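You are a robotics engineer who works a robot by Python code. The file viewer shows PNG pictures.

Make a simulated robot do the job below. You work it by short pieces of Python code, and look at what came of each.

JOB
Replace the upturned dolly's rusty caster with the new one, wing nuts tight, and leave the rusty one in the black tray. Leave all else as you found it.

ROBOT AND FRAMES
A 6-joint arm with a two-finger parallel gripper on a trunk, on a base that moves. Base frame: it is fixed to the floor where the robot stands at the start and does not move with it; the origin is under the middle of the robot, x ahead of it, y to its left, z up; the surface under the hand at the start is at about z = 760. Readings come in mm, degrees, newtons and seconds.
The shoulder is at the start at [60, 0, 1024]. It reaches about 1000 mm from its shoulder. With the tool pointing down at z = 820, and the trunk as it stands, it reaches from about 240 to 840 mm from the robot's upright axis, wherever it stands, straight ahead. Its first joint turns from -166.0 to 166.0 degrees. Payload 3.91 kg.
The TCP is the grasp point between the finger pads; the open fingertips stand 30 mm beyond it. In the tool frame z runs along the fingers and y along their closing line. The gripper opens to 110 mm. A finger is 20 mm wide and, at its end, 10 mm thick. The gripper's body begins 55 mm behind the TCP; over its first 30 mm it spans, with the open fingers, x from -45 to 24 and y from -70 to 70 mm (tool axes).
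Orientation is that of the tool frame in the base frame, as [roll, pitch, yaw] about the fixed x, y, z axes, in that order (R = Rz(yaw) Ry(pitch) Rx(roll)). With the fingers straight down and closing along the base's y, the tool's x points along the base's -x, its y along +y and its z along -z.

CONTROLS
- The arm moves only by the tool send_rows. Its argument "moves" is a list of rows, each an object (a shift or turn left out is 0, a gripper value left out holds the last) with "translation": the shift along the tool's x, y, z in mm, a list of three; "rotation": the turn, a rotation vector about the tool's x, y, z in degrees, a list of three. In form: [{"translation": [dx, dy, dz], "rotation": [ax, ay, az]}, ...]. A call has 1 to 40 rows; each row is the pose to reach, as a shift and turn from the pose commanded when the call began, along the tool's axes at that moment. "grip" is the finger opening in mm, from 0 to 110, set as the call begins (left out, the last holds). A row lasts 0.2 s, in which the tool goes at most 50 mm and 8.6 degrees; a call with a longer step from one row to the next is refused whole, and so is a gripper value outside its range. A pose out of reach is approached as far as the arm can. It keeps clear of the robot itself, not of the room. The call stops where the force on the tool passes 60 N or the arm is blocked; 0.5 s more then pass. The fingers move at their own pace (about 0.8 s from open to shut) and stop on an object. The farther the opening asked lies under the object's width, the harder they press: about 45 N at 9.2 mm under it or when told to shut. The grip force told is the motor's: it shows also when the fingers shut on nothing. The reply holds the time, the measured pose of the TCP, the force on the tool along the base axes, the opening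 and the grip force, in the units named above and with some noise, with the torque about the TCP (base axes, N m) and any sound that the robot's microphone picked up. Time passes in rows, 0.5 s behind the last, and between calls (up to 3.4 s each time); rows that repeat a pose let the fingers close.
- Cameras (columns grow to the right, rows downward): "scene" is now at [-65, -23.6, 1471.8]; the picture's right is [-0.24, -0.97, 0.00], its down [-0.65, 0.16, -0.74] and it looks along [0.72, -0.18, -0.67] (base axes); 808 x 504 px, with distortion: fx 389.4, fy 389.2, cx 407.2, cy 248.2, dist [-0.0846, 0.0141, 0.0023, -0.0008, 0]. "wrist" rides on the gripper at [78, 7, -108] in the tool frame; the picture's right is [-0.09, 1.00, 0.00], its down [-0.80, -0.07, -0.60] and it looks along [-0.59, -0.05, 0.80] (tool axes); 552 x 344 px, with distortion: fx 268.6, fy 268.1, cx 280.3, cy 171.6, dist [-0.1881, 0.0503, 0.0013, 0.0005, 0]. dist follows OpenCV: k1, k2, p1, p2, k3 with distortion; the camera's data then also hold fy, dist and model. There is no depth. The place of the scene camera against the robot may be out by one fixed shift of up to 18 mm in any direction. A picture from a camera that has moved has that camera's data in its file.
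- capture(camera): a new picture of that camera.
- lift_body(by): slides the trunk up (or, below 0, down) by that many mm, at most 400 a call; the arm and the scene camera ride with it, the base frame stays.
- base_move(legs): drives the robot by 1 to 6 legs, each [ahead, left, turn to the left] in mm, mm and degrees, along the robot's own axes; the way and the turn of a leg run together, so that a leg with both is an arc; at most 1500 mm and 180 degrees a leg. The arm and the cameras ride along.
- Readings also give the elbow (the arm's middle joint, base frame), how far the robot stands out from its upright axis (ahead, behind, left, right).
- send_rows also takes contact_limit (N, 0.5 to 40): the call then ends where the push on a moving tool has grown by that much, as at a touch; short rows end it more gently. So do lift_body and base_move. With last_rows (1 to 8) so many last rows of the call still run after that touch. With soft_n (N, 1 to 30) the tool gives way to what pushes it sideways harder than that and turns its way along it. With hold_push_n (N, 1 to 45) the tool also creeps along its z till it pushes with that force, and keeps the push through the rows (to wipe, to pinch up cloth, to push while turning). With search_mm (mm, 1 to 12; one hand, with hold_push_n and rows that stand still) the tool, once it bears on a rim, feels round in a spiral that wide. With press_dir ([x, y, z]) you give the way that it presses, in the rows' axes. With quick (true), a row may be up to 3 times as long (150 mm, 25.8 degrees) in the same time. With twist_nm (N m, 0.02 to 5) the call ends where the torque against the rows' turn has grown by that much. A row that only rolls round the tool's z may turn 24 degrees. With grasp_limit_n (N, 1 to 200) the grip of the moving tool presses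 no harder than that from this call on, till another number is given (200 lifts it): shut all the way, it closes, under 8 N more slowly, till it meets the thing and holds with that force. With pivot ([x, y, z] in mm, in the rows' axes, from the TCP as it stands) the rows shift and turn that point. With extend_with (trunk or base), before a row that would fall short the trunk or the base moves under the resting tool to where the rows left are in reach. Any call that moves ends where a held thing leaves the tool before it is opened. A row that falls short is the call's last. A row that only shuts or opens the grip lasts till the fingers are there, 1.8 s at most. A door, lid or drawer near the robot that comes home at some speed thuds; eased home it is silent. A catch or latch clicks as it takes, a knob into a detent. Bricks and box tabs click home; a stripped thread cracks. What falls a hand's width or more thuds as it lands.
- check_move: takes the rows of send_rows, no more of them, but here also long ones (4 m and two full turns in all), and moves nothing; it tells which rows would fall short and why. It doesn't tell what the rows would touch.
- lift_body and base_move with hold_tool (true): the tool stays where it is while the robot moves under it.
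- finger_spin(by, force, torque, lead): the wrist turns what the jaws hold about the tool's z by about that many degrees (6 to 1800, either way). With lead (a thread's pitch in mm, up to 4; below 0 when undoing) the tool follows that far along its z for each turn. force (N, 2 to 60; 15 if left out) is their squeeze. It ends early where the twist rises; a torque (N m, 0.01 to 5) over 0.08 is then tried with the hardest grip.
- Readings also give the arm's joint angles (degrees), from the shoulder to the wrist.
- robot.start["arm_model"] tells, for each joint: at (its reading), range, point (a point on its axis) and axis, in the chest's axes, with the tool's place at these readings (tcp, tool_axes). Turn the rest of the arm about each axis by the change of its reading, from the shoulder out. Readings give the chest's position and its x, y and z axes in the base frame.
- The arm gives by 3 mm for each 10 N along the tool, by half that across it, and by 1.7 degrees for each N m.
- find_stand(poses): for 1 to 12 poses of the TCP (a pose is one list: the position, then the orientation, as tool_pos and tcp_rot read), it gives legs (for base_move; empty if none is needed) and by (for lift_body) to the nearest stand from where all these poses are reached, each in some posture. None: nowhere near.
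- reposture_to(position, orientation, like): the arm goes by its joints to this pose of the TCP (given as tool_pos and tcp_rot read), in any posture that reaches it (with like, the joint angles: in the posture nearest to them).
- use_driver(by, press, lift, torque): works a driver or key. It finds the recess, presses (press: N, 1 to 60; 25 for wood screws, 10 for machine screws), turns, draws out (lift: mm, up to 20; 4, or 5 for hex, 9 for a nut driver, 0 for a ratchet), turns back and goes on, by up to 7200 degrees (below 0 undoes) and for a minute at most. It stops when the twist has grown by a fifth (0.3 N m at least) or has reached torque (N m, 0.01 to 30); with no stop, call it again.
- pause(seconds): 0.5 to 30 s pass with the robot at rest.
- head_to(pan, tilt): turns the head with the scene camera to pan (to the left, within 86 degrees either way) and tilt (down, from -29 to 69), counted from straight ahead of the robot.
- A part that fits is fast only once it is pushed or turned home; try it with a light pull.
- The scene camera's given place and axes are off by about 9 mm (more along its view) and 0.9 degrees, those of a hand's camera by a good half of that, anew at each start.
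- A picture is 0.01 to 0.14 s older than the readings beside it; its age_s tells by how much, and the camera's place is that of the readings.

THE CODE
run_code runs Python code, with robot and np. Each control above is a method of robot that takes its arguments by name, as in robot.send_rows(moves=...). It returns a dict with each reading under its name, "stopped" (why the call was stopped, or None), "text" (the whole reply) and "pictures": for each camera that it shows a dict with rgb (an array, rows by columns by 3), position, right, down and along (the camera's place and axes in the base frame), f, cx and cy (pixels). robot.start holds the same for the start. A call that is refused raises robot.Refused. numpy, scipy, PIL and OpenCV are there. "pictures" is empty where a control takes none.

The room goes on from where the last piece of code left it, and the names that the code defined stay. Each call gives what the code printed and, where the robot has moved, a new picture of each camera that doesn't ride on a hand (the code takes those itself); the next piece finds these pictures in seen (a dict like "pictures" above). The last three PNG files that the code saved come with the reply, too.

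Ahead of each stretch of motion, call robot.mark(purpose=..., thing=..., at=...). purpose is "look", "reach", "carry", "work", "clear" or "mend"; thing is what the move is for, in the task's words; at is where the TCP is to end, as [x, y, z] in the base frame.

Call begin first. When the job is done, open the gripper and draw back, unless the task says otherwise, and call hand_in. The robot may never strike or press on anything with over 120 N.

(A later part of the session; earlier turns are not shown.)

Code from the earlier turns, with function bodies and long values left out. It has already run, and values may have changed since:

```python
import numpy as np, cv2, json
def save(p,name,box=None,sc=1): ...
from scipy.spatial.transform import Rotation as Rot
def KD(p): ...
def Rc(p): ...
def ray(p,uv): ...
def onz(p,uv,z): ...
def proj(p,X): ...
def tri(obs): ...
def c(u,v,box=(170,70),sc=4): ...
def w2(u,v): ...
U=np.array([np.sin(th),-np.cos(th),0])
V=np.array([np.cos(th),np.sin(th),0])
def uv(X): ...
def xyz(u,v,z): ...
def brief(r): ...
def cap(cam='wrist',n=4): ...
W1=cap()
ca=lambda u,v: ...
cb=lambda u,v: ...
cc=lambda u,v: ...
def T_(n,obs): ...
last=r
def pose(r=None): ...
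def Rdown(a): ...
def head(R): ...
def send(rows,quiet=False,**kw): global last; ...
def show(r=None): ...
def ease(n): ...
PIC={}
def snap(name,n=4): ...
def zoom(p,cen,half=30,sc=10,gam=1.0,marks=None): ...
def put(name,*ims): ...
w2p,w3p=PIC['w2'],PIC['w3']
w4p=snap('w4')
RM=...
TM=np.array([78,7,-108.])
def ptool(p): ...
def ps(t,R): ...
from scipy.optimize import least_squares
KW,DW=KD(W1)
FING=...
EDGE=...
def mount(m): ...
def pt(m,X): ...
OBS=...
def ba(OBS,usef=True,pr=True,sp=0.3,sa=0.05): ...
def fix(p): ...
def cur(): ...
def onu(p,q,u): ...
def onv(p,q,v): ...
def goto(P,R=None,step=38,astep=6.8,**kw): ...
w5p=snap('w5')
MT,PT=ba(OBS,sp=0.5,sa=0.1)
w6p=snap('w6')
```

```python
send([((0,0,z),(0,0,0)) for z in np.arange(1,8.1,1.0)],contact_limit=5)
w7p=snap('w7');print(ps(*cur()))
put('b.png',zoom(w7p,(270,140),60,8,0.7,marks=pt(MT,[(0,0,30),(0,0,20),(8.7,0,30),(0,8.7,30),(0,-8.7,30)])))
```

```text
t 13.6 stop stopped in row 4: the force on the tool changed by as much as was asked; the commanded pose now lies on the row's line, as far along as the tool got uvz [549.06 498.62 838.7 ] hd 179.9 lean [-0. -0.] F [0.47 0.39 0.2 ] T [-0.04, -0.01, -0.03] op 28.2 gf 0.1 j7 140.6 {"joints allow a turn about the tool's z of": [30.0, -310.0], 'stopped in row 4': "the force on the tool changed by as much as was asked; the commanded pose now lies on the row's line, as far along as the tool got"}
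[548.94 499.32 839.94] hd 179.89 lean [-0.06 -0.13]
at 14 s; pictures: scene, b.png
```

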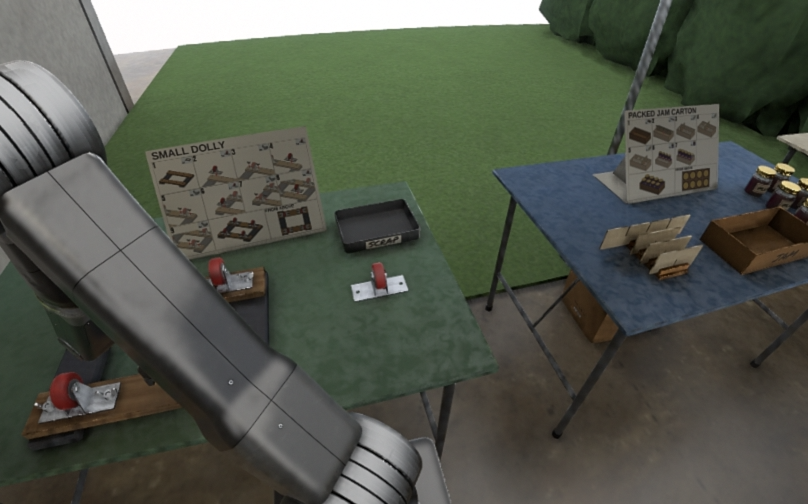

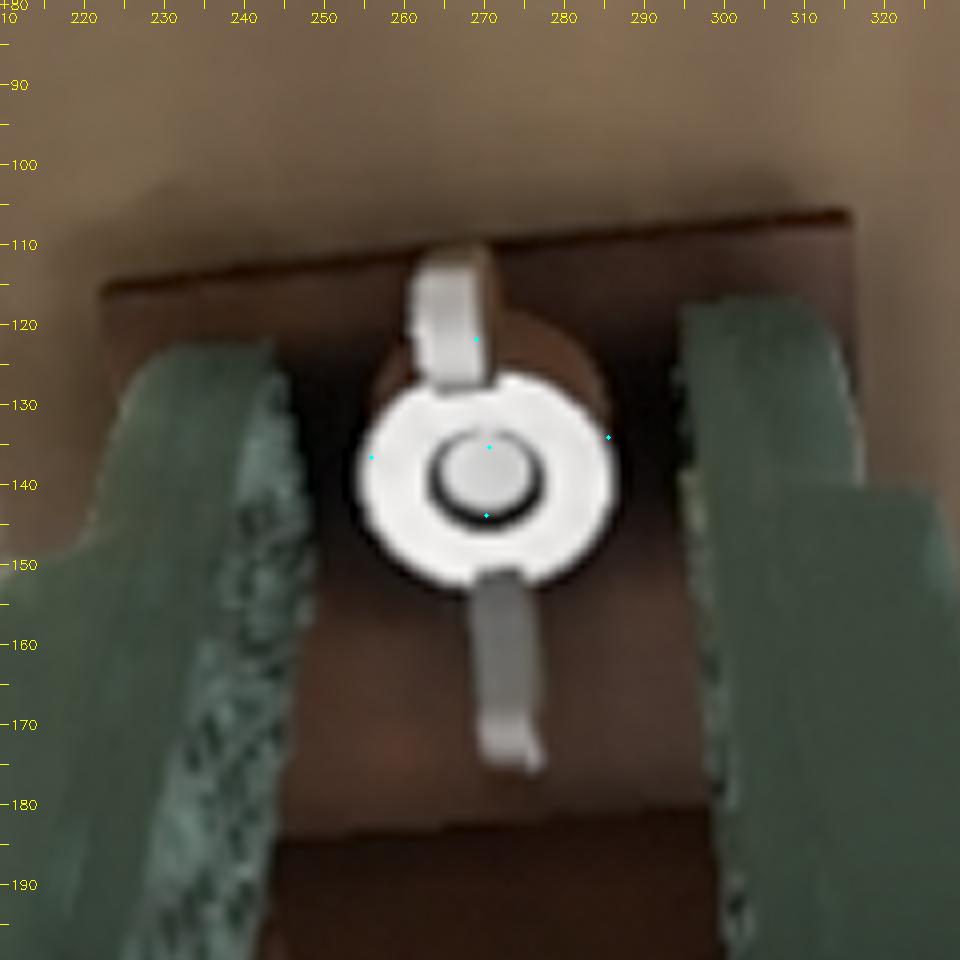

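```python
import inspect
def ba(OBS,ZK={},usef=True,pr=True,sp=0.15,sa=0.03):
    names=list(OBS); keys=sorted({k for n in names for k in OBS[n]}); TP={k:ptool(PIC[k]) for k in keys}
    X0=np.array([tri([(PIC[k],v) for k,v in OBS[n].items()])[0] for n in names])
    def res(x,ret=False):
        m=x[:6]; D=x[6:6+6*len(keys)].reshape(-1,6); X=x[6+6*len(keys):].reshape(-1,3); o=[m[:3]/3.5,m[3:]/0.45,D[:,:3].ravel()/sp,D[:,3:].ravel()/sa]; e={}
        if usef:
            e['f']=(pt(m,[f[0] for f in FING])-[f[1] for f in FING]).ravel(); o.append(e['f']/0.6); ee=[]
            for (xx,yy),q in EDGE:
                a_,b_=pt(m,[(xx,yy,-25),(xx,yy,-35)]); d=(b_-a_)/np.linalg.norm(b_-a_); ee.append(d[0]*(q[1]-a_[1])-d[1]*(q[0]-a_[0]))
            e['e']=np.array(ee); o.append(e['e']/1.0)
        PP={k:(TP[k][0]+D[i,:3],TP[k][1]@Rot.from_rotvec(D[i,3:],degrees=True).as_matrix()) for i,k in enumerate(keys)}
        for n,Xi in zip(names,X):
            e[n]=np.concatenate([pt(m,PP[k][1].T@(Xi-PP[k][0]))[0]-v for k,v in OBS[n].items()]); o.append(e[n]/0.5)
            if n in ZK: o.append([(Xi[2]-ZK[n])/0.6])
        return e if ret else np.concatenate(o)
    s=least_squares(res,np.r_[np.zeros(6+6*len(keys)),X0.ravel()],loss='soft_l1',f_scale=2)
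    X=s.x[6+6*len(keys):].reshape(-1,3); e=res(s.x,True); sd=np.sqrt(np.diag(np.linalg.inv(s.jac.T@s.jac)))
    if pr:
        print('mount',s.x[:6],'sd',sd[:6],'fing',np.abs(e['f']).max() if usef else '')
        for i,n in enumerate(names): print(n,uv(X[i]),'sdz %.1f'%sd[6+6*len(keys)+3*i+2],'res %.2f'%np.abs(e[n]).max())
    return s.x[:6],dict(zip(names,X))
OBS['A']['w6']=(270.8,140.1);OBS['A']['w7']=(270.2,139.5);OBS['c1']['w6']=(222.3,117.3);OBS['c2']['w6']=(317.3,107.8)
ba(OBS);ZK={'c1':809,'c2':809}
MT,PT=ba(OBS,ZK)
f7=fix(w7p)
print('hub base near',uv(onz(f7,(270,118.2),809)),'hub top L/R',uv(onz(f7,(254.5,140.5),PT['A'][2])),uv(onz(f7,(286,138.5),PT['A'][2])))
print('wing far',uv(tri([(f7,(273,175.5)),(fix(w4p),(288.2,136.3)),(fix(w3p),(262.5,103.5))])[0]))
print('wing near',uv(tri([(f7,(266,110)),(fix(w4p),(283.5,83.3)),(fix(w3p),(257.3,64))])[0]))
```

```text
mount [-4.53  5.14 -1.08  0.73 -0.01  0.28] sd [0.36 0.37 0.34 0.11 0.14 0.11] fing 1.3356881955278936
A [544.43 500.01 821.86] sdz 1.7 res 1.14
c1 [532.61 473.88 811.5 ] sdz 2.0 res 0.85
c2 [532.7  526.6  810.49] sdz 2.1 res 0.71
f1 [585.73 475.38 804.09] sdz 3.0 res 0.21
BRl [544.2  751.47 814.31] sdz 2.1 res 0.46
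BRr [654.76 754.3  811.9 ] sdz 2.2 res 1.46
p1 [532.05 721.91 807.17] sdz 2.1 res 1.02
p2 [668.64 725.92 802.15] sdz 1.7 res 0.20
p3 [532.33 777.05 806.25] sdz 2.4 res 0.32
p4 [415.85 723.34 803.19] sdz 2.5 res 0.24
BL [403.42 750.91 814.13] sdz 2.5 res 0.41
mount [-4.41  5.08 -0.98  0.68  0.02  0.23] sd [0.34 0.36 0.33 0.1  0.13 0.1 ] fing 1.2645799027423266
A [544.77 499.94 821.14] sdz 1.6 res 1.15
c1 [533.44 473.32 809.19] sdz 0.6 res 1.08
c2 [533.18 526.69 809.07] sdz 0.6 res 0.77
f1 [586.17 475.28 803.49] sdz 3.0 res 0.17
BRl [544.17 751.69 814.02] sdz 2.1 res 0.45
BRr [654.81 754.66 811.66] sdz 2.2 res 1.48
p1 [532.03 722.07 806.93] sdz 2.1 res 1.08
p2 [668.73 726.23 801.94] sdz 1.7 res 0.21
p3 [532.25 777.33 805.87] sdz 2.4 res 0.37
p4 [415.79 723.32 803.  ] sdz 2.5 res 0.22
BL [403.32 750.89 813.95] sdz 2.4 res 0.38
hub base near [538.34 500.02 809.  ] hub top L/R [545.22 491.12 821.14] [545.64 508.28 821.14]
wing far [560.66 500.01 832.67]
wing near [527.86 499.46 821.16]
at 14 s; pictures: none, as the robot has not moved
```

```python
def show(r=None):
    r=r or last; p,R=cur(); f=np.array(r['ft_force'])
    extra={k:v for k,v in r.items() if k not in robot.start and not k.startswith('joints allow') and not k.startswith('stopped')}
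    print('t',r['t'],'stop',(r['stopped'] or '')[:75],'|',ps(p,R),'F',uv(f),'T',r['torque'],'op',r['opening'],'gf',r['grip_force'],'j7',r['joint angles'][-1],extra or '')
def goto(P,R=None,step=38,astep=6.8,**kw):
    p0,R0=cur(); R=R0 if R is None else R
    d=R0.T@(np.array(P)-p0); rv=Rot.from_matrix(R0.T@R).as_rotvec(degrees=True)
    n=int(max(1,np.ceil(np.linalg.norm(d)/step),np.ceil(np.linalg.norm(rv)/astep)))
    return send([(d*s,rv*s) for s in ease(n)],**kw)
O=(0,0,0)
goto(xyz(546.8,499.8,840.8),Rdown(180),grip=22)
a_=snap('g0')
robot.mark(purpose='work',thing='left wing nut',at=xyz(546.8,499.8,841).tolist())
send([(O,O)],grip=0)
b_=snap('g1')
send([(O,(0,0,-a)) for a in (3,7,12,18,24,30)],twist_nm=2.0)
c_=snap('g2')
put('a.png',*[zoom(p,(270,140),45,5,0.7) for p in(a_,b_,c_)])
```

```text
t 14.2 stop  | [547.   499.88 840.91] hd -180.00 lean [0.04 0.43] F [-1.77 -0.07 -0.2 ] T [-0.05, 0.02, 0.01] op 22.2 gf 0.0 j7 141.6 
t 14.8 stop  | [547.13 499.58 840.86] hd 179.99 lean [0.07 0.32] F [ 0.03 -3.19 -0.2 ] T [-0.02, 0.03, 0.0] op 14.8 gf 45.1 j7 141.5 {'mean force': [-1.06, -0.4, 0.13]}
t 16.4 stop  | [546.71 500.26 840.09] hd -150.00 lean [0.18 0.11] F [-0.97 -1.28  1.8 ] T [0.0, 0.03, -0.07] op 14.8 gf 45.2 j7 111.1
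at 16 s; pictures: scene, a.png
```

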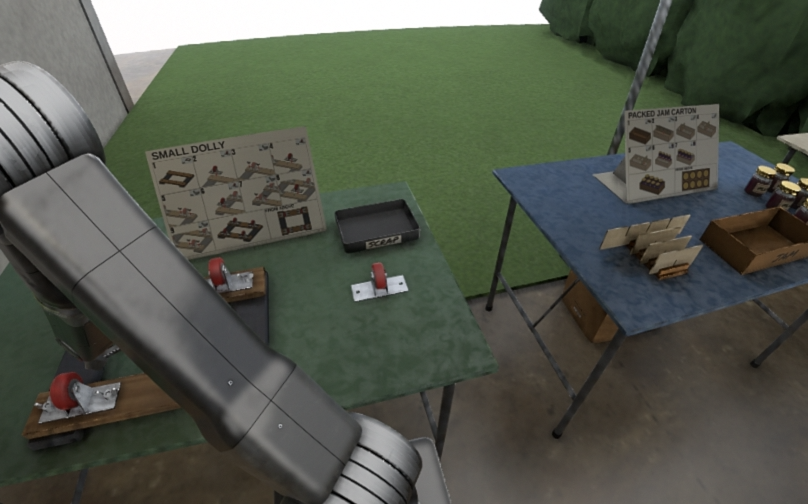

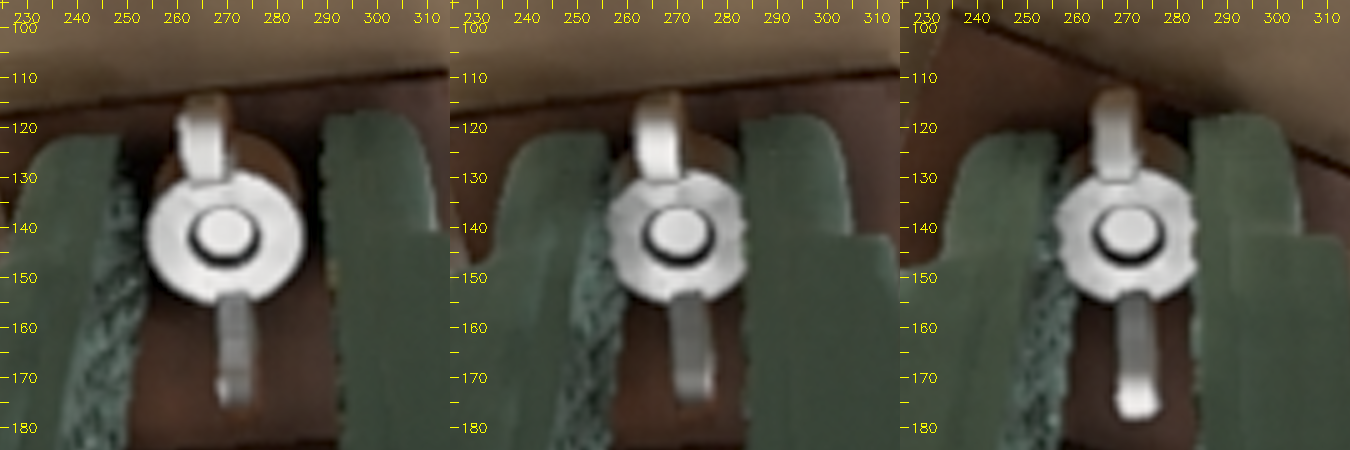

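```python
def roll(a,step=20,**kw):
    # a>0: ccw seen from above (undo)
    n=int(np.ceil(abs(a)/step*1.05)); return send([(O,(0,0,-a*s)) for s in ease(n)],**kw)
roll(120,step=15,twist_nm=0.5); a_=snap('g3')
if not last['stopped'] and np.linalg.norm(last['ft_force'])<12:
    roll(150,step=15,twist_nm=0.5)
b_=snap('g4')
put('a.png',*[zoom(p,(270,140),60,6,0.7) for p in(a_,b_)]); save(a_,'b.png',None,2)
```

```text
t 18.5 stop  | [545.73 500.49 841.09] hd -29.84 lean [-0.12  0.2 ] F [-3.93 -1.51  1.8 ] T [0.1, 0.12, -0.02] op 14.8 gf 45.0 j7 -9.2 
t 21.0 stop  | [546.69 499.27 842.51] hd 119.99 lean [-0.1   0.35] F [-0.55 -1.11  4.6 ] T [-0.01, 0.16, -0.03] op 14.8 gf 45.1 j7 -158.8
at 21 s; pictures: scene, a.png, b.png
```

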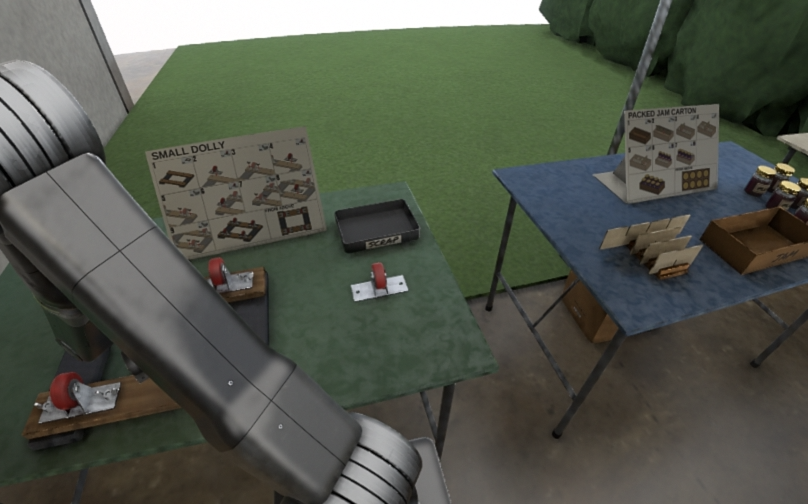

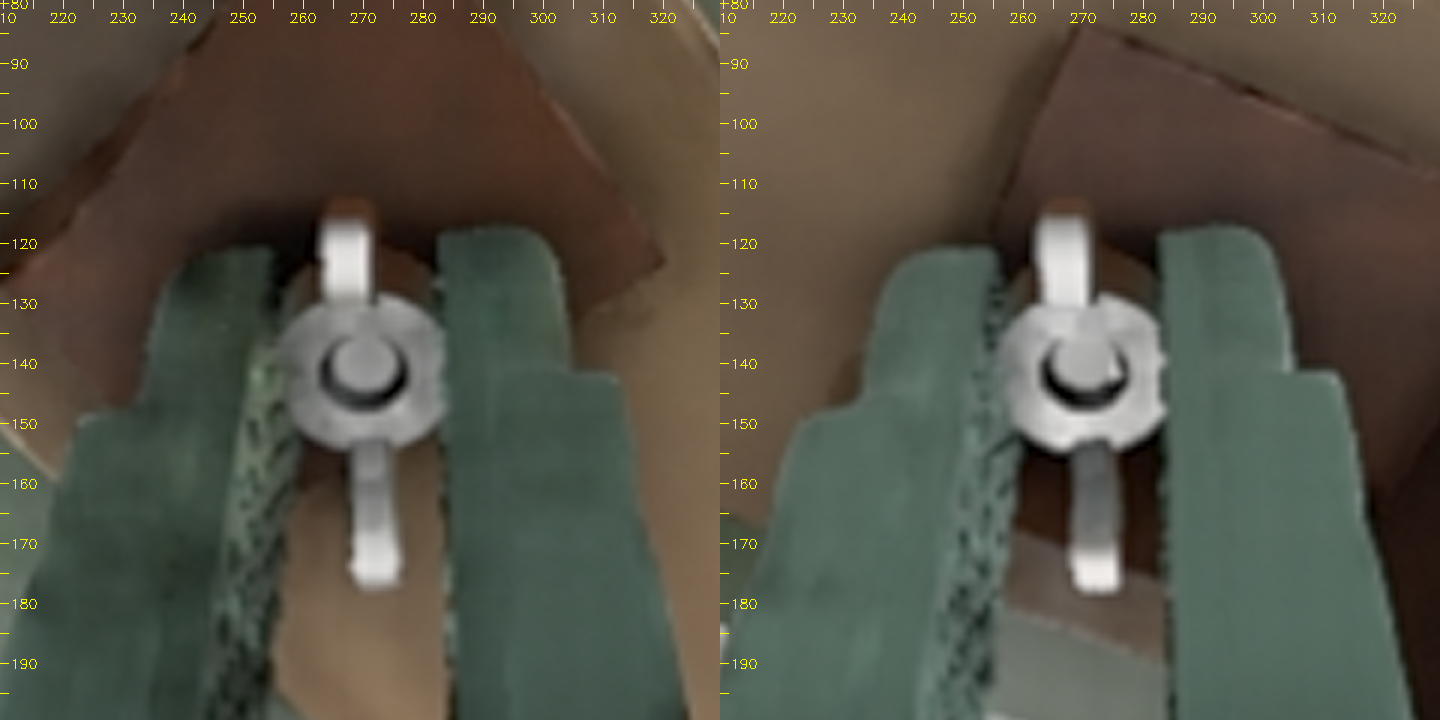

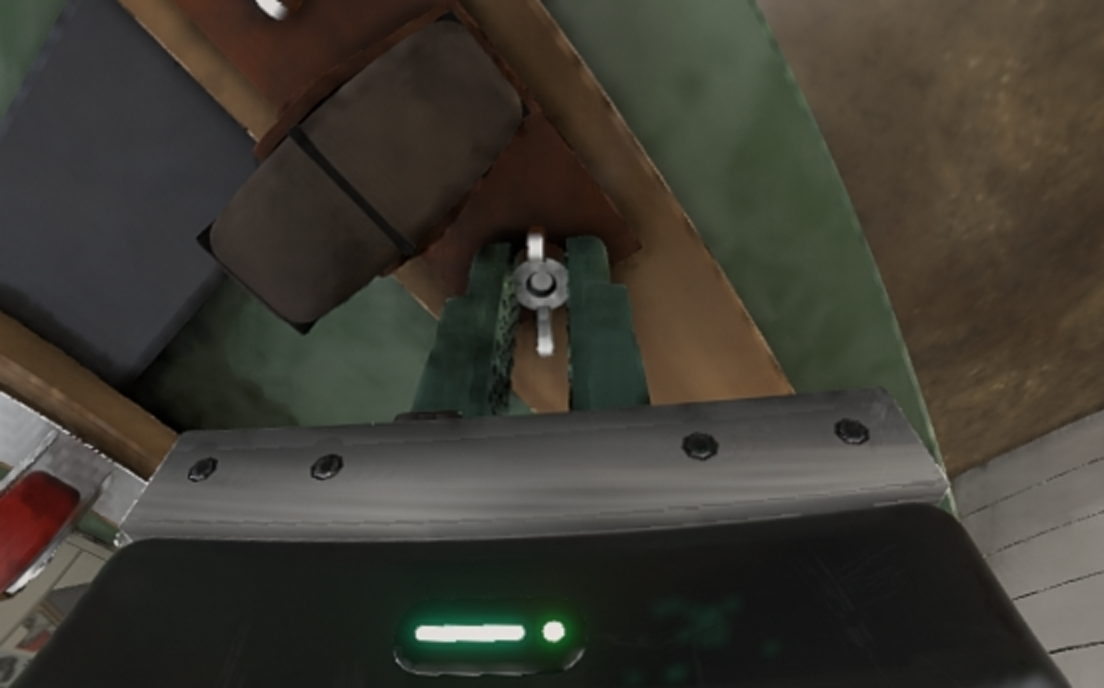

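```python
def back(beta,dz,lift=25,op=26,dxy=(0,0),**kw):
    # open, lift over the wings, turn by beta (ccw +), come down dz above the start
    n=int(np.ceil(abs(beta)/23.5))+1
    w=np.ones(n); w[0]=w[-1]=0.5; a=np.cumsum(w)/w.sum()*beta
    rows=[(O,O),((0,0,-lift*0.6),O)]
    for i,x in enumerate(a):
        z=-lift if i<n-1 else -(lift+dz)*0.6
        rows.append(((dxy[0]*(i+1)/n,dxy[1]*(i+1)/n,z),(0,0,-x)))
    rows+=[((dxy[0],dxy[1],-dz-4),(0,0,-beta)),((dxy[0],dxy[1],-dz),(0,0,-beta))]
    return send(rows,grip=op,quick=True,**kw)
def turn(a,dz,shut=True,step=22,**kw):
    n=int(np.ceil(abs(a)/step))+1
    w=np.ones(n); w[0]=w[-1]=0.5; s=np.cumsum(w)/w.sum()
    rows=([(O,O)] if shut else [])+[((0,0,-dz*x),(0,0,-a*x)) for x in s]
    return send(rows,grip=0,quick=True,**kw)
TOT=300
back(-192,1.4); a_=snap('g5')
put('a.png',zoom(a_,(270,140),60,6,0.7,marks=[(270.4,141.5)]))
```

```text
t 24.7 stop  | [544.68 501.32 841.93] hd -72.01 lean [0.21 0.22] F [ 0.67 -0.44 -0.3 ] T [0.01, -0.01, 0.01] op 25.6 gf 0.1 j7 33.4
at 25 s; pictures: scene, a.png
```

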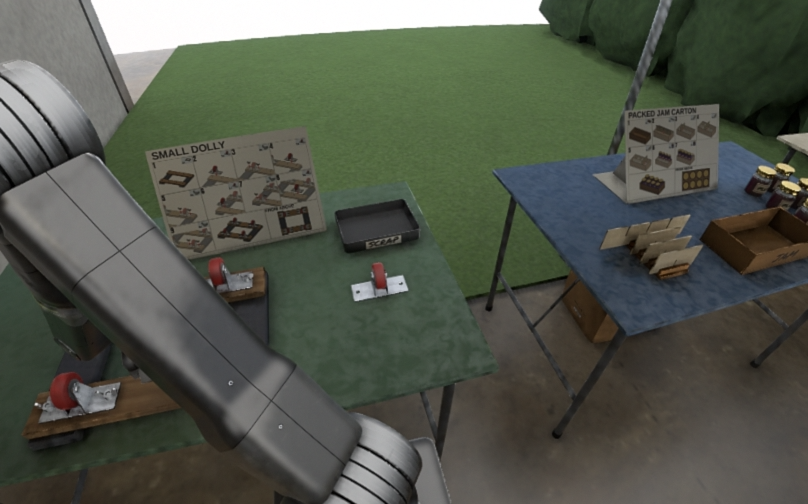

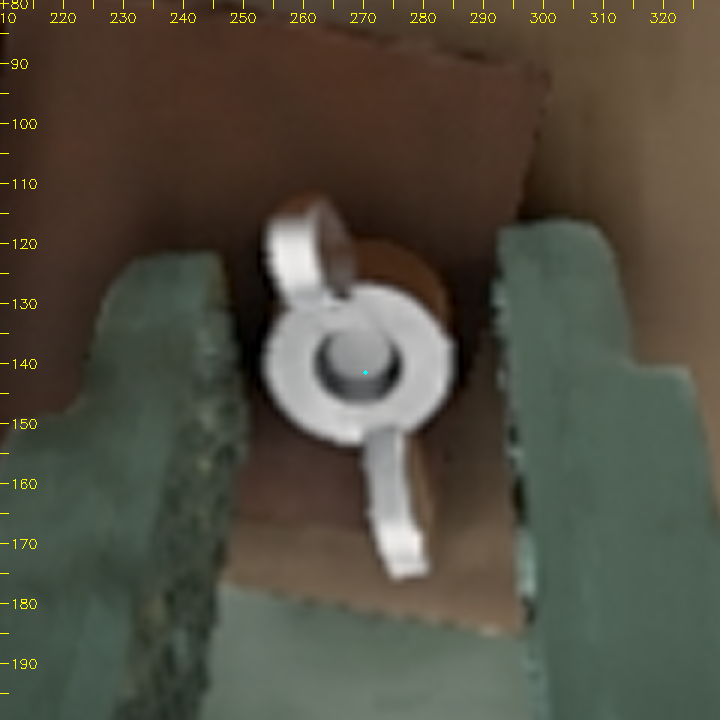

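```python
def lat(du,dv):
    R=cur()[1]; d=R.T@(du*U+dv*V); return (d[0],d[1])
turn(200,0.8+1.5); TOT+=200; a_=snap('g6'); ims=[a_]
if last['ft_force'][2]<-2:
    back(-336,-1.5,dxy=lat(0.7,-0.5)); ims.append(snap('g7'))
    if not last['stopped'] and np.linalg.norm(last['ft_force'])<3:
        turn(336,1.3+1.5); TOT+=336; ims.append(snap('g8'))
put('a.png',*[zoom(p,(270,140),45,5,0.7,marks=[(270.4,141.5)]) for p in ims])
```

```text
t 27.9 stop  | [547.33 498.5  842.91] hd 128.15 lean [-0.1   0.27] F [-1.55 -2.89 -1.  ] T [-0.01, 0.18, -0.07] op 14.9 gf 44.8 j7 -167.1
at 28 s; pictures: scene, a.png
```

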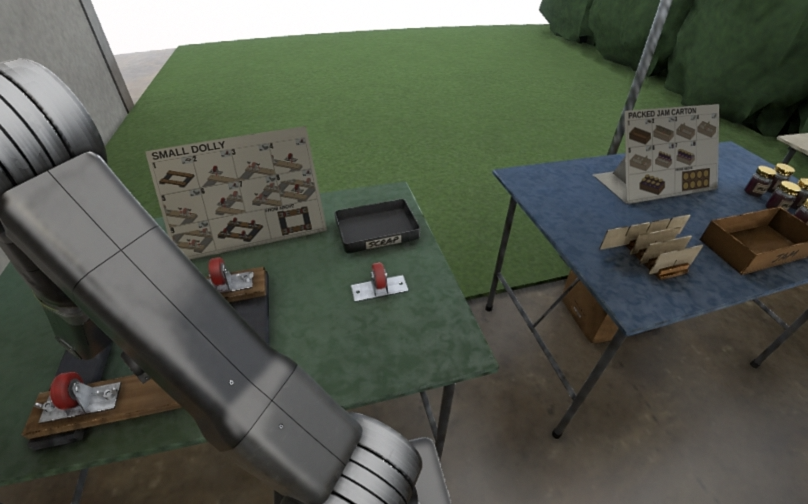

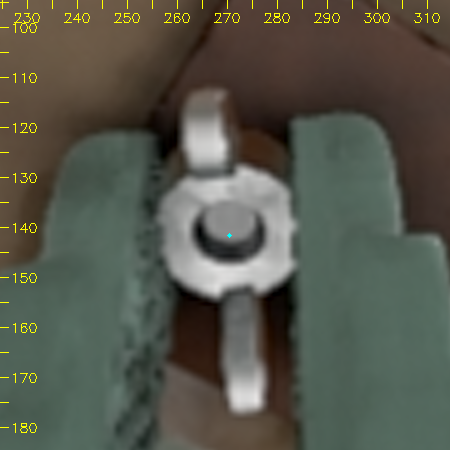

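```python
back(-337,-1.5,dxy=lat(0.7,-0.3)); ims=[snap('g7')]
if not last['stopped'] and np.linalg.norm(last['ft_force'])<3:
    turn(339,1.3+2.5); TOT+=360; ims.append(snap('g8'))
put('a.png',*[zoom(p,(270,140),45,6,0.7,marks=[(270.4,141.5)]) for p in ims])
```

```text
t 32.7 stop  | [547.7  500.91 842.86] hd 150.81 lean [0.18 0.18] F [ 0.52 -0.31  0.1 ] T [0.0, 0.0, -0.04] op 25.6 gf 0.0 j7 170.2 
t 37.2 stop  | [547.61 499.89 843.81] hd 130.06 lean [-0.05  0.31] F [ 0.16 -1.19 -4.1 ] T [0.0, 0.02, -0.05] op 15.7 gf 45.4 j7 -169.0
at 37 s; pictures: scene, a.png
```

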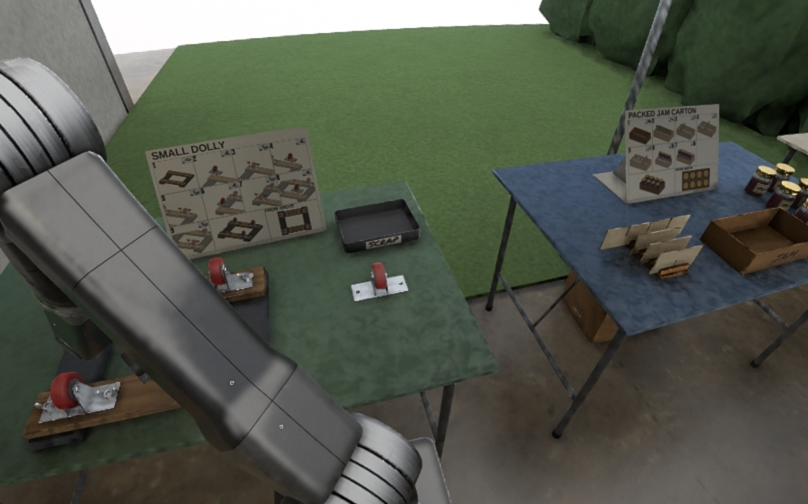

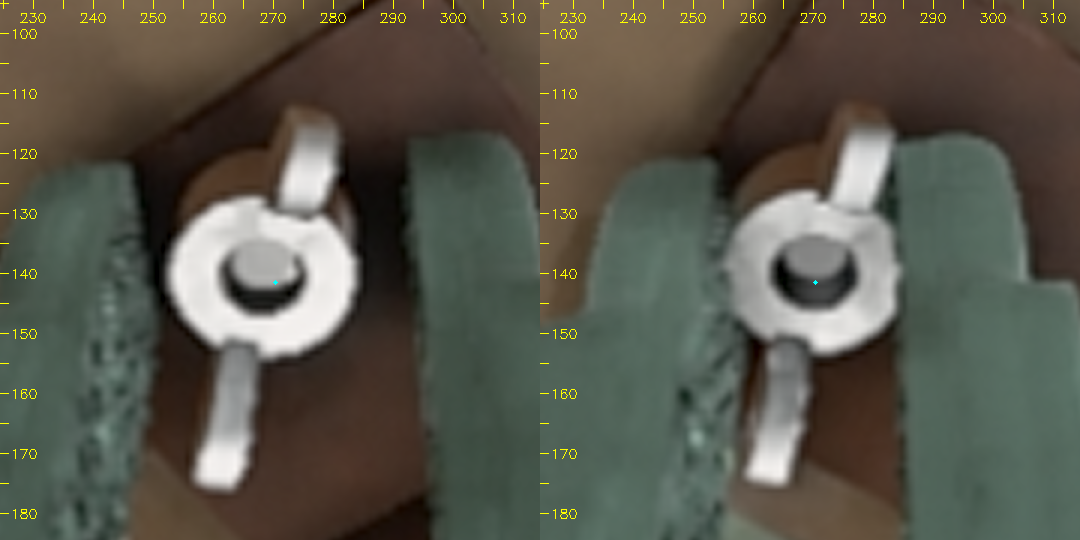

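```python
TOT=825
def undo(seq,pull=2.5,pitch=1.25,dxy=(0,0)):
    global TOT
    ims=[]
    for i,b in enumerate(seq):
        back(-b,-pull,dxy=lat(*dxy) if i==0 else (0,0)); ims.append(snap('t'))
        if last['stopped'] or np.linalg.norm(last['ft_force'])>3: print('CHECK'); break
        turn(b,pitch*b/360+pull); TOT+=b; ims.append(snap('t')); print('TOT',TOT)
        if last['stopped'] or last['ft_force'][2]>-2.2: print('free?'); break
    put('a.png',*[zoom(p,(270,140),40,4,0.7,marks=[(270.4,141.5)]) for p in ims[-4:]])
undo([202,338],dxy=(-0.4,-0.2))
```

```text
t 41.0 stop  | [547.35 499.78 843.35] hd -71.93 lean [0.24 0.17] F [-0.46  0.39  1.  ] T [0.0, -0.02, -0.02] op 25.8 gf 0.0 j7 33.3 
t 44.1 stop  | [546.05 502.29 843.78] hd 130.42 lean [-0.23  0.49] F [-2.36  1.24 -6.2 ] T [-0.01, -0.02, -0.02] op 14.5 gf 45.4 j7 -169.3 
TOT 1027
t 49.8 stop  | [546.82 499.61 843.34] hd 152.16 lean [0.03 0.25] F [-1.15 -0.73 -1.  ] T [0.02, 0.0, 0.0] op 25.9 gf 0.1 j7 169.1 
t 54.2 stop  | [545.79 499.92 846.33] hd 130.23 lean [-0.18  0.3 ] F [ -0.16  -0.65 -10.4 ] T [0.08, 0.09, 0.0] op 15.7 gf 45.0 j7 -169.3 
TOT 1365
at 54 s; pictures: scene, a.png
```

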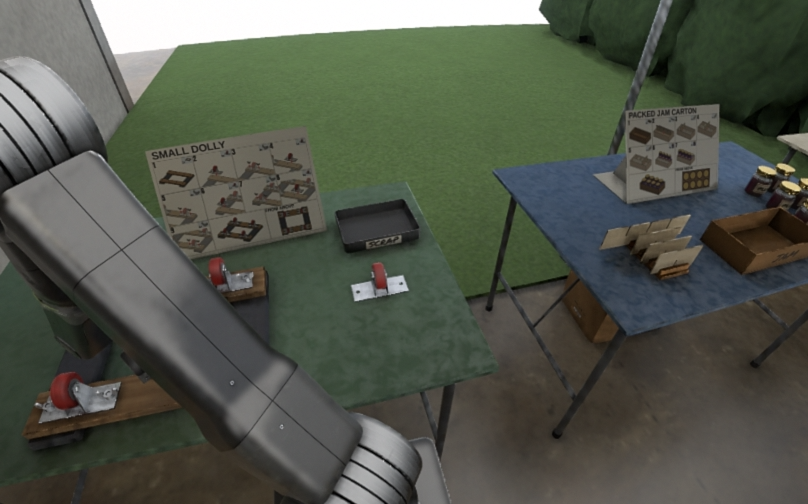

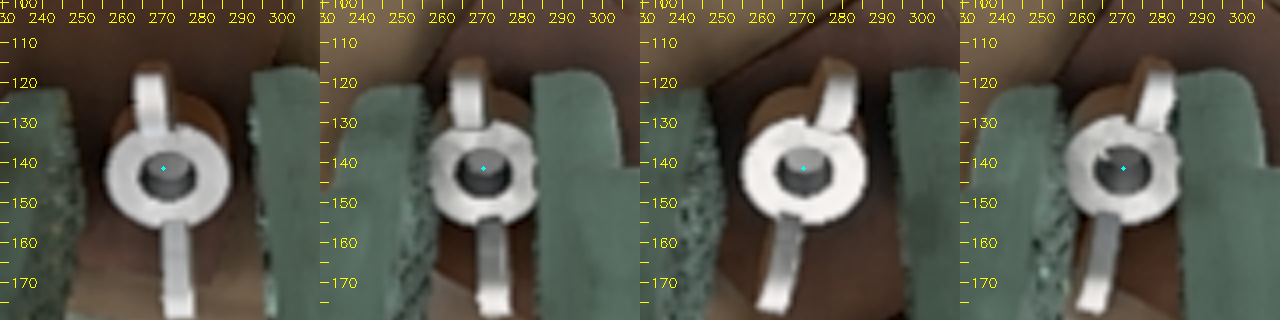

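```python
undo([202,338,202,338],pull=2.2)
```

```text
t 58.2 stop  | [548.92 500.9  844.54] hd -72.11 lean [-0.03  0.25] F [ 0.48  0.25 -0.6 ] T [0.01, -0.01, 0.0] op 25.4 gf 0.1 j7 33.1 
t 61.7 stop  | [546.82 498.72 848.44] hd 129.97 lean [0.03 0.26] F [-0.18  0.55  0.6 ] T [0.01, -0.04, 0.01] op 14.7 gf 44.8 j7 -168.6 
TOT 1567
free?
at 62 s; pictures: scene, a.png
```

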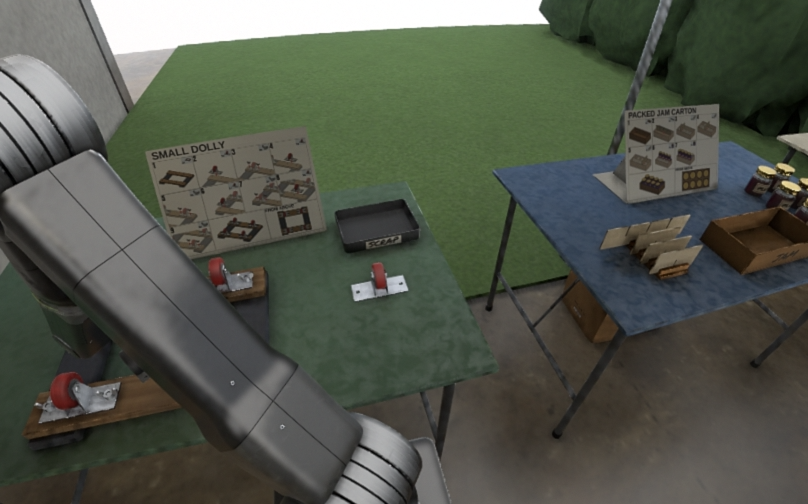

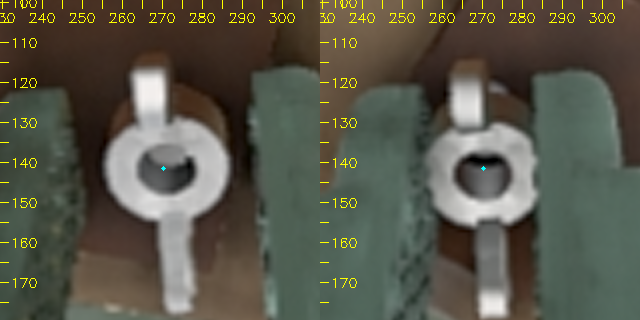

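```python
PIC['A_off']=PIC['t']
robot.mark(purpose='carry',thing='left wing nut',at=xyz(478,500,837).tolist())
send([((0,0,-z),O) for z in (3,7,11,15)],contact_limit=7)
a_=snap('A_up'); ims=[a_]
if not last['stopped']:
    goto(xyz(478,500,852),Rdown(130),step=20); ims.append(snap('A_park0')); save(ims[-1],'b.png',None,2)
put('a.png',*[zoom(p,(270,130),50,6,0.7,marks=[(270.4,141.5)]) for p in ims])
```

```text
t 62.8 stop  | [546.33 499.91 864.06] hd 129.89 lean [0.13 0.31] F [-0.41 -0.17 -0.5 ] T [0.01, -0.03, 0.0] op 14.7 gf 44.7 j7 -168.7 
t 64.0 stop  | [477.37 499.15 850.68] hd 129.90 lean [-0.22 -0.14] F [-0.23  0.2   0.6 ] T [0.03, -0.02, -0.02] op 14.7 gf 45.0 j7 -164.5
at 64 s; pictures: scene, b.png, a.png
```

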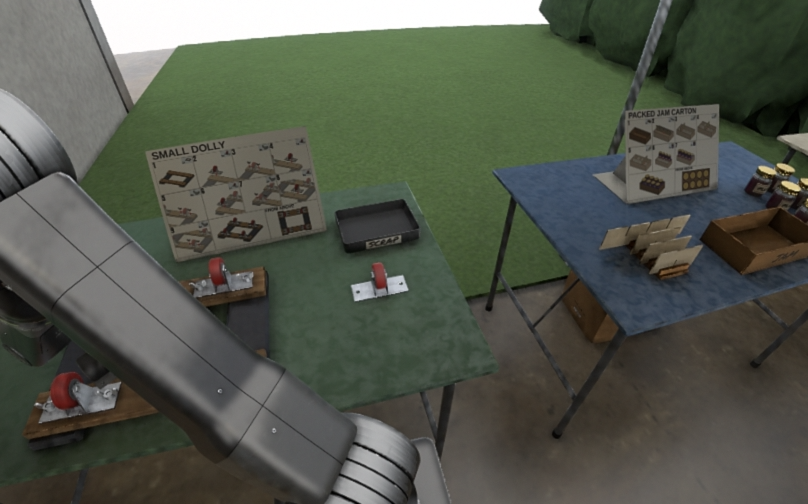

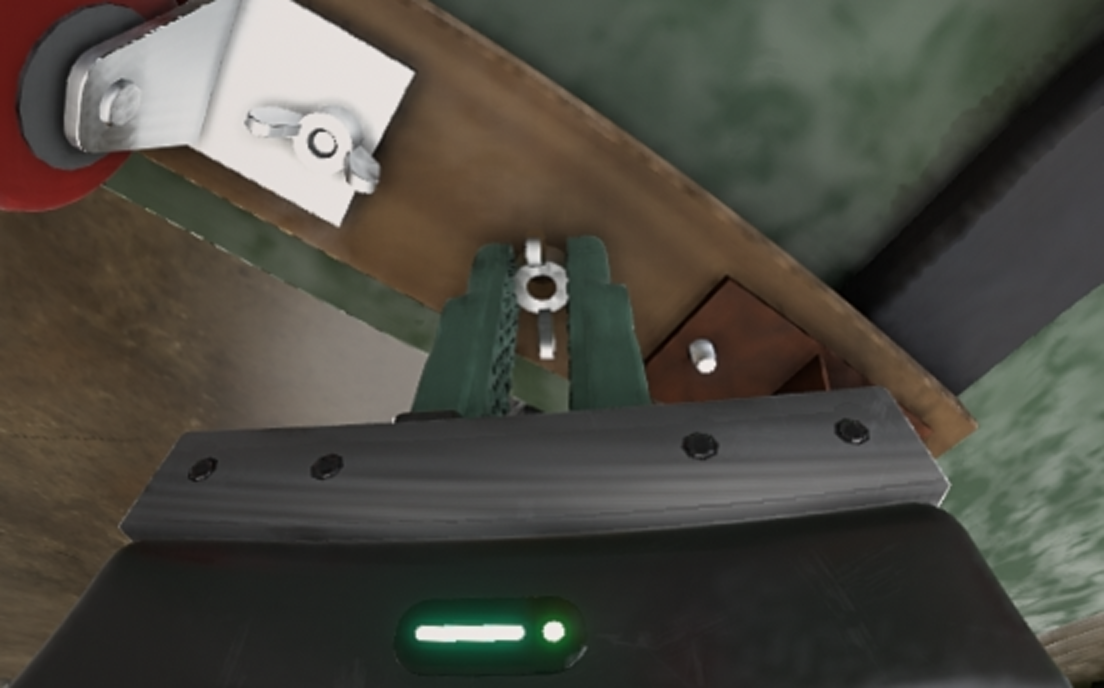

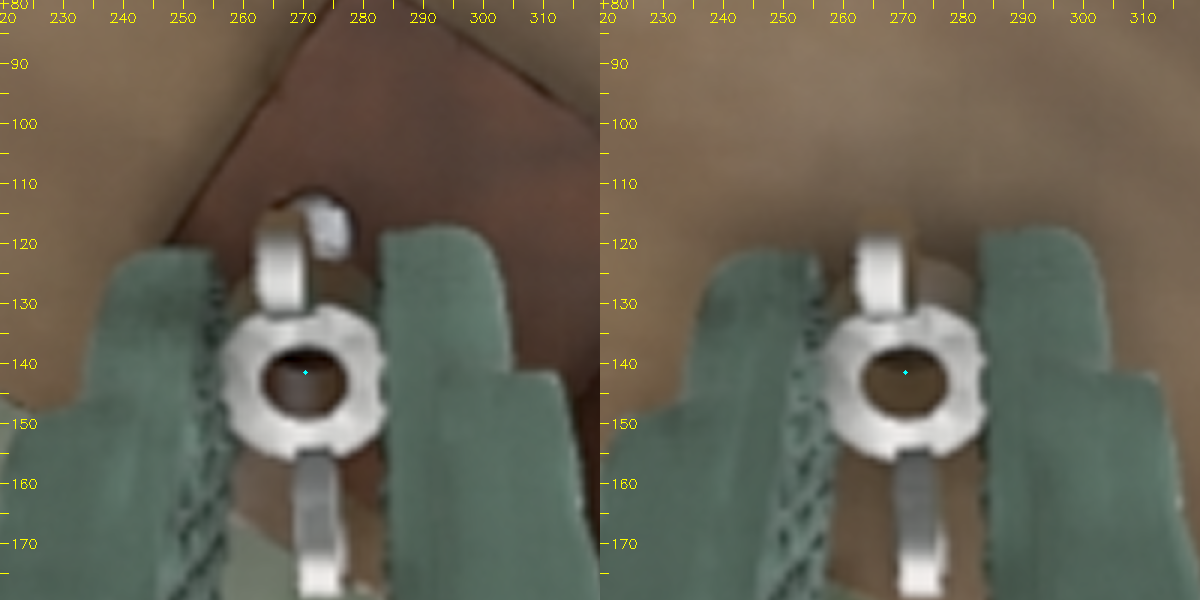

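```python
def path(wps,step=36,astep=7.5,rad=25,**kw):
    # wps: (u,v,z,hd) with hd unwrapped from the present heading's nearest turn
    p0,R0=cur(); h0=head(R0); h0+=360*np.round((wps[0][3]-h0)/360)
    P=np.array([np.r_[uv(p0),h0]]+[np.array(w_,float) for w_ in wps])
    L=np.maximum(np.linalg.norm(np.diff(P[:,:3],axis=0),axis=1),np.abs(np.diff(P[:,3]))*step/astep); S=np.r_[0,np.cumsum(L)]
    def at(s):
        k=min(rad,s,S[-1]-s); ss=np.linspace(s-k,s+k,11)
        return np.array([np.interp(ss,S,P[:,i]).mean() for i in range(4)])
    n=int(np.ceil(S[-1]/step))+1; w=np.ones(n); w[0]=w[-1]=0.5; rows=[]
    for s in np.cumsum(w)/w.sum()*S[-1]:
        q=at(min(s,S[-1])); rows.append((R0.T@(xyz(*q[:3])-p0),Rot.from_matrix(R0.T@Rdown(q[3])).as_rotvec(degrees=True)))
    return send(rows,**kw)
fp=fix(PIC['A_park0']); print('FL stud',uv(onz(fp,w2(322,143),818.5)),'A top',uv(onz(fp,w2(706,365),817.5)),'A base',uv(onz(fp,w2(701,348),809)))
send([((0,0,z),O) for z in (4,8,10.5,12,13.5,15,16.5,18,19.5,21)],contact_limit=3)
PARK_A=cur(); snap('A_park1')
if last['stopped']:
    robot.mark(purpose='clear',thing='left wing nut',at=PARK_A[0].tolist())
    send([(O,O)],grip=28); a_=snap('A_park2')
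    robot.mark(purpose='reach',thing='right wing nut',at=xyz(657,501,841).tolist())
    path([(478,500,880,130),(540,500,935,145),(657,501,935,172),(657,501,868,180)],rad=22)
    b_=snap('B0'); save(b_,'b.png',None,2)
    put('a.png',*[zoom(p,(270,130),50,6,0.7,marks=[(270.4,141.5)]) for p in (a_,b_)])
```

```text
FL stud [406.52 497.93 818.5 ] A top [543.66 499.59 817.5 ] A base [543.03 500.31 809.  ]
t 66.2 stop stopped in row 8: the force on the tool changed by as much as was asked; th | [477.92 500.36 836.63] hd 129.99 lean [-0.29 -0.05] F [-0.05 -1.14 -0.1 ] T [0.0, 0.0, -0.01] op 14.7 gf 44.9 j7 -164.5 
t 66.9 stop  | [478.07 500.64 836.91] hd 129.99 lean [-0.23 -0.08] F [-0.07  0.85  0.  ] T [-0.02, 0.01, -0.01] op 28.7 gf 0.0 j7 -164.5 {'mean force': [-0.22, -0.05, 0.12]}
t 68.1 stop  | [509.2  496.88 908.09] hd 138.03 lean [0.65 0.63] F [ 0.14  0.01 -0.5 ] T [-0.01, -0.03, 0.01] op 28.7 gf 0.0 j7 -172.8 {'out of reach, approached as far as the arm can': 'row 4 (row 4: joint 6 at its end (1 is at the shoulder); short by 36.0 mm and 7.0 degrees)'}
at 68 s; pictures: scene, b.png, a.png
```

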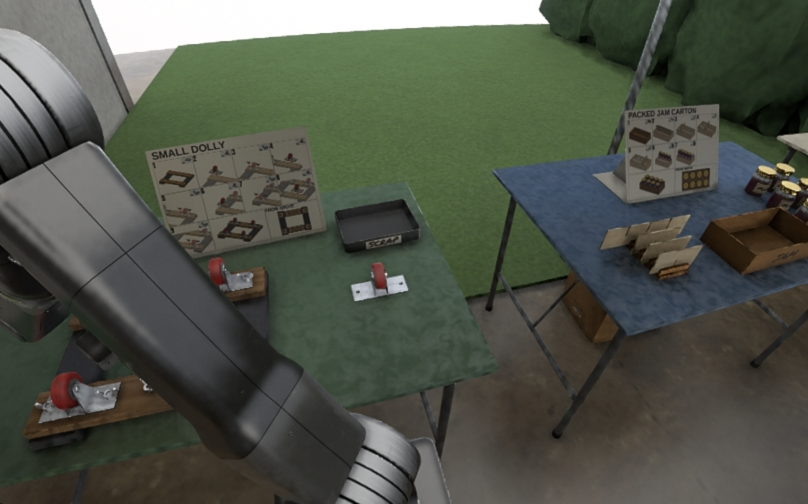

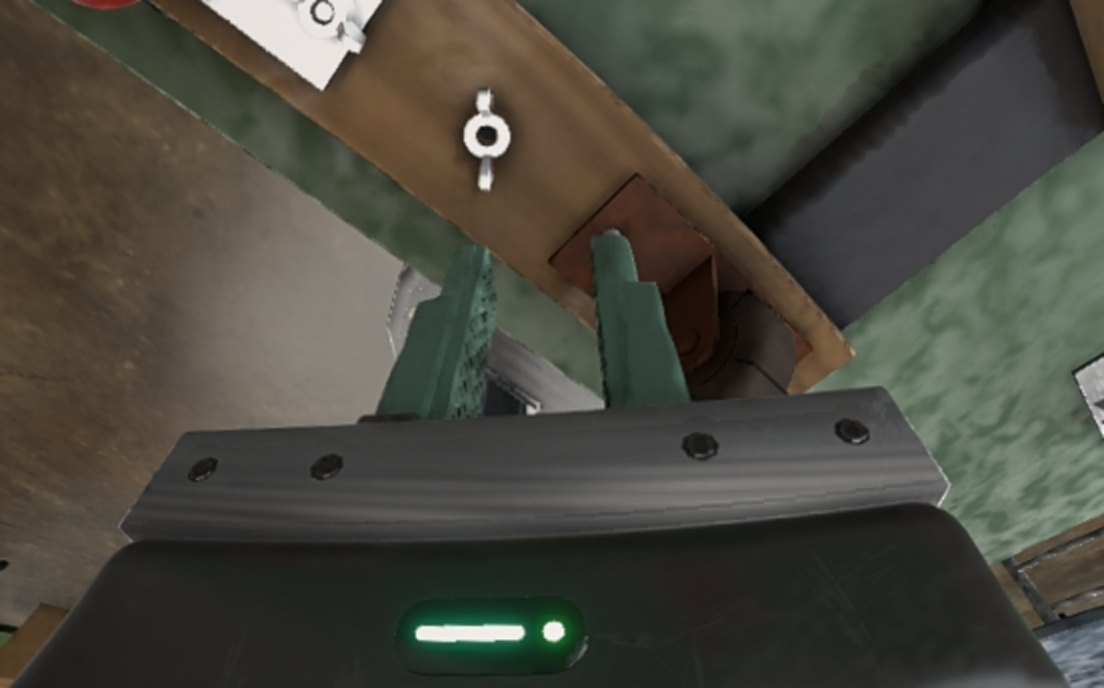

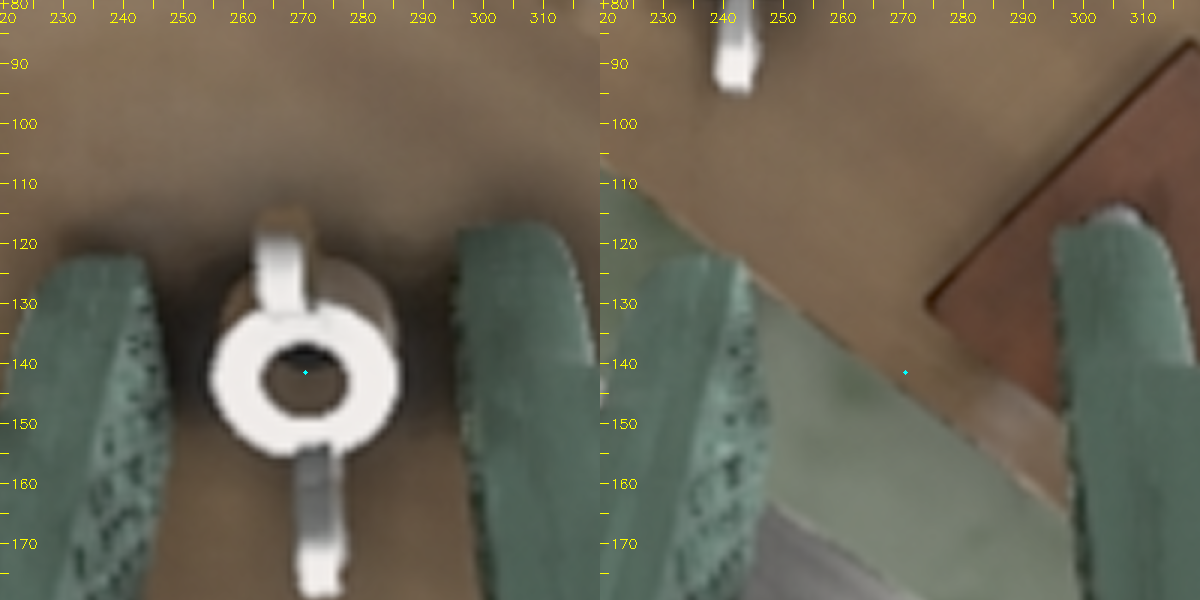

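```python
path([(545,500,938,70),(655,501,938,-180)],step=20,astep=21,rad=15,quick=True)
b_=snap('B1'); save(b_,'b.png',None,2)
```

```text
t 71.8 stop  | [656.3  502.13 936.93] hd 179.48 lean [ 0.02 -0.02] F [-0.48 -0.25  0.4 ] T [0.03, 0.03, -0.03] op 28.7 gf 0.1 j7 130.0
at 72 s; pictures: scene, b.png
```

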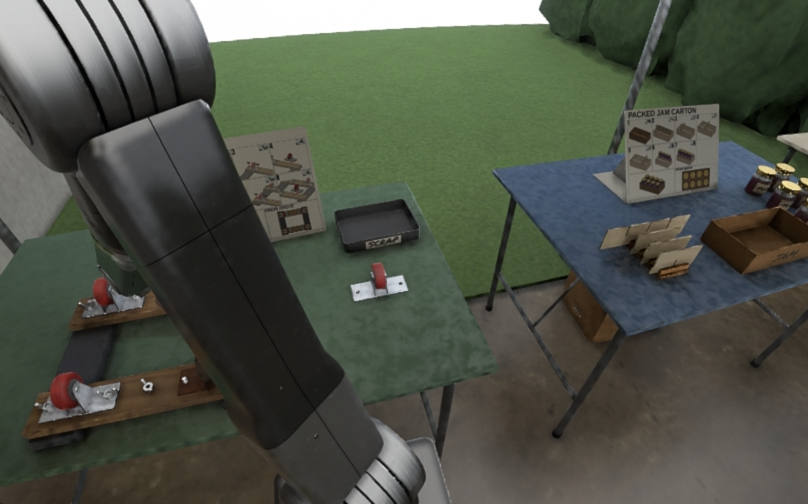

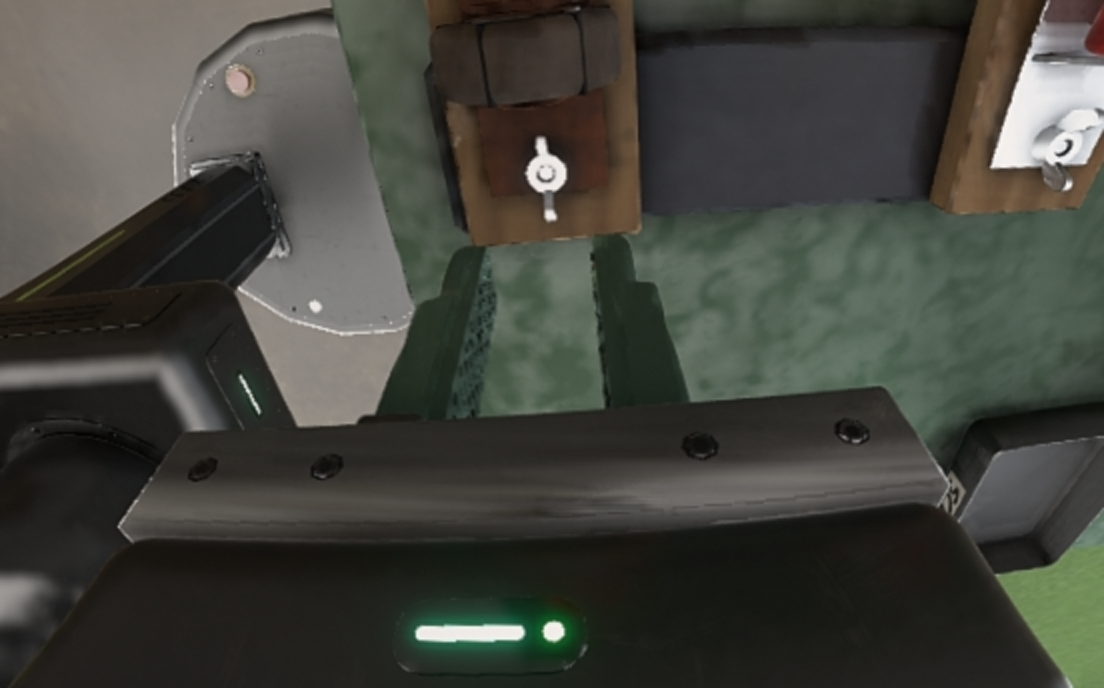

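```python
def hub(p,guess,rad=26):
    # centre of the hub's bright top: opening removes the wings
    sc=6; g=zoom(p,guess,rad,sc).astype(float).min(2); g[:26]=0; g[:,:45]=0
    x0,y0=int(round(guess[0]-rad)),int(round(guess[1]-rad))
    m=(g>0.55*np.percentile(g,97)+0.45*np.percentile(g,40)).astype(np.uint8)
    from scipy.ndimage import binary_fill_holes,distance_transform_edt as edt
    m=binary_fill_holes(m); d=edt(m); r_=d.max(); ys,xs=np.nonzero(d>0.7*r_)
    return np.array([(xs.mean()+.5)/sc-.5+x0,(ys.mean()+.5)/sc-.5+y0])
hb=hub(PIC['B1'],(272.7,86.3)); Bx=onz(fix(PIC['B1']),hb,818.3); print(hb,uv(Bx),uv(onz(fix(w2p),(177.6,124.3),818.3)),uv(onz(fix(w2p),(225.2,33.8),818.3)),uv(onz(fix(w3p),(261,81.7),818.3)))
bu,bv,_=uv(Bx)
goto(xyz(bu+1,bv,845),Rdown(180),step=22,grip=26)
b_=snap('B2'); hb=hub(b_,(270,138)); print(hb,uv(onz(fix(b_),hb,818.3)))
put('a.png',zoom(b_,(270,130),60,6,0.7,marks=[hb]))
```

```text
[272.82  86.  ] [655.02 501.57 818.3 ] [654.64 500.9  818.3 ] [545.75 500.02 818.3 ] [545.57 499.98 818.3 ]
t 73.1 stop  | [657.74 501.99 845.86] hd -179.63 lean [0.13 0.12] F [-0.03 -0.5  -0.4 ] T [0.01, 0.04, 0.04] op 25.8 gf 0.1 j7 129.4 
[269.2  136.92] [657.39 501.28 818.3 ]
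at 73 s; pictures: scene, a.png
```

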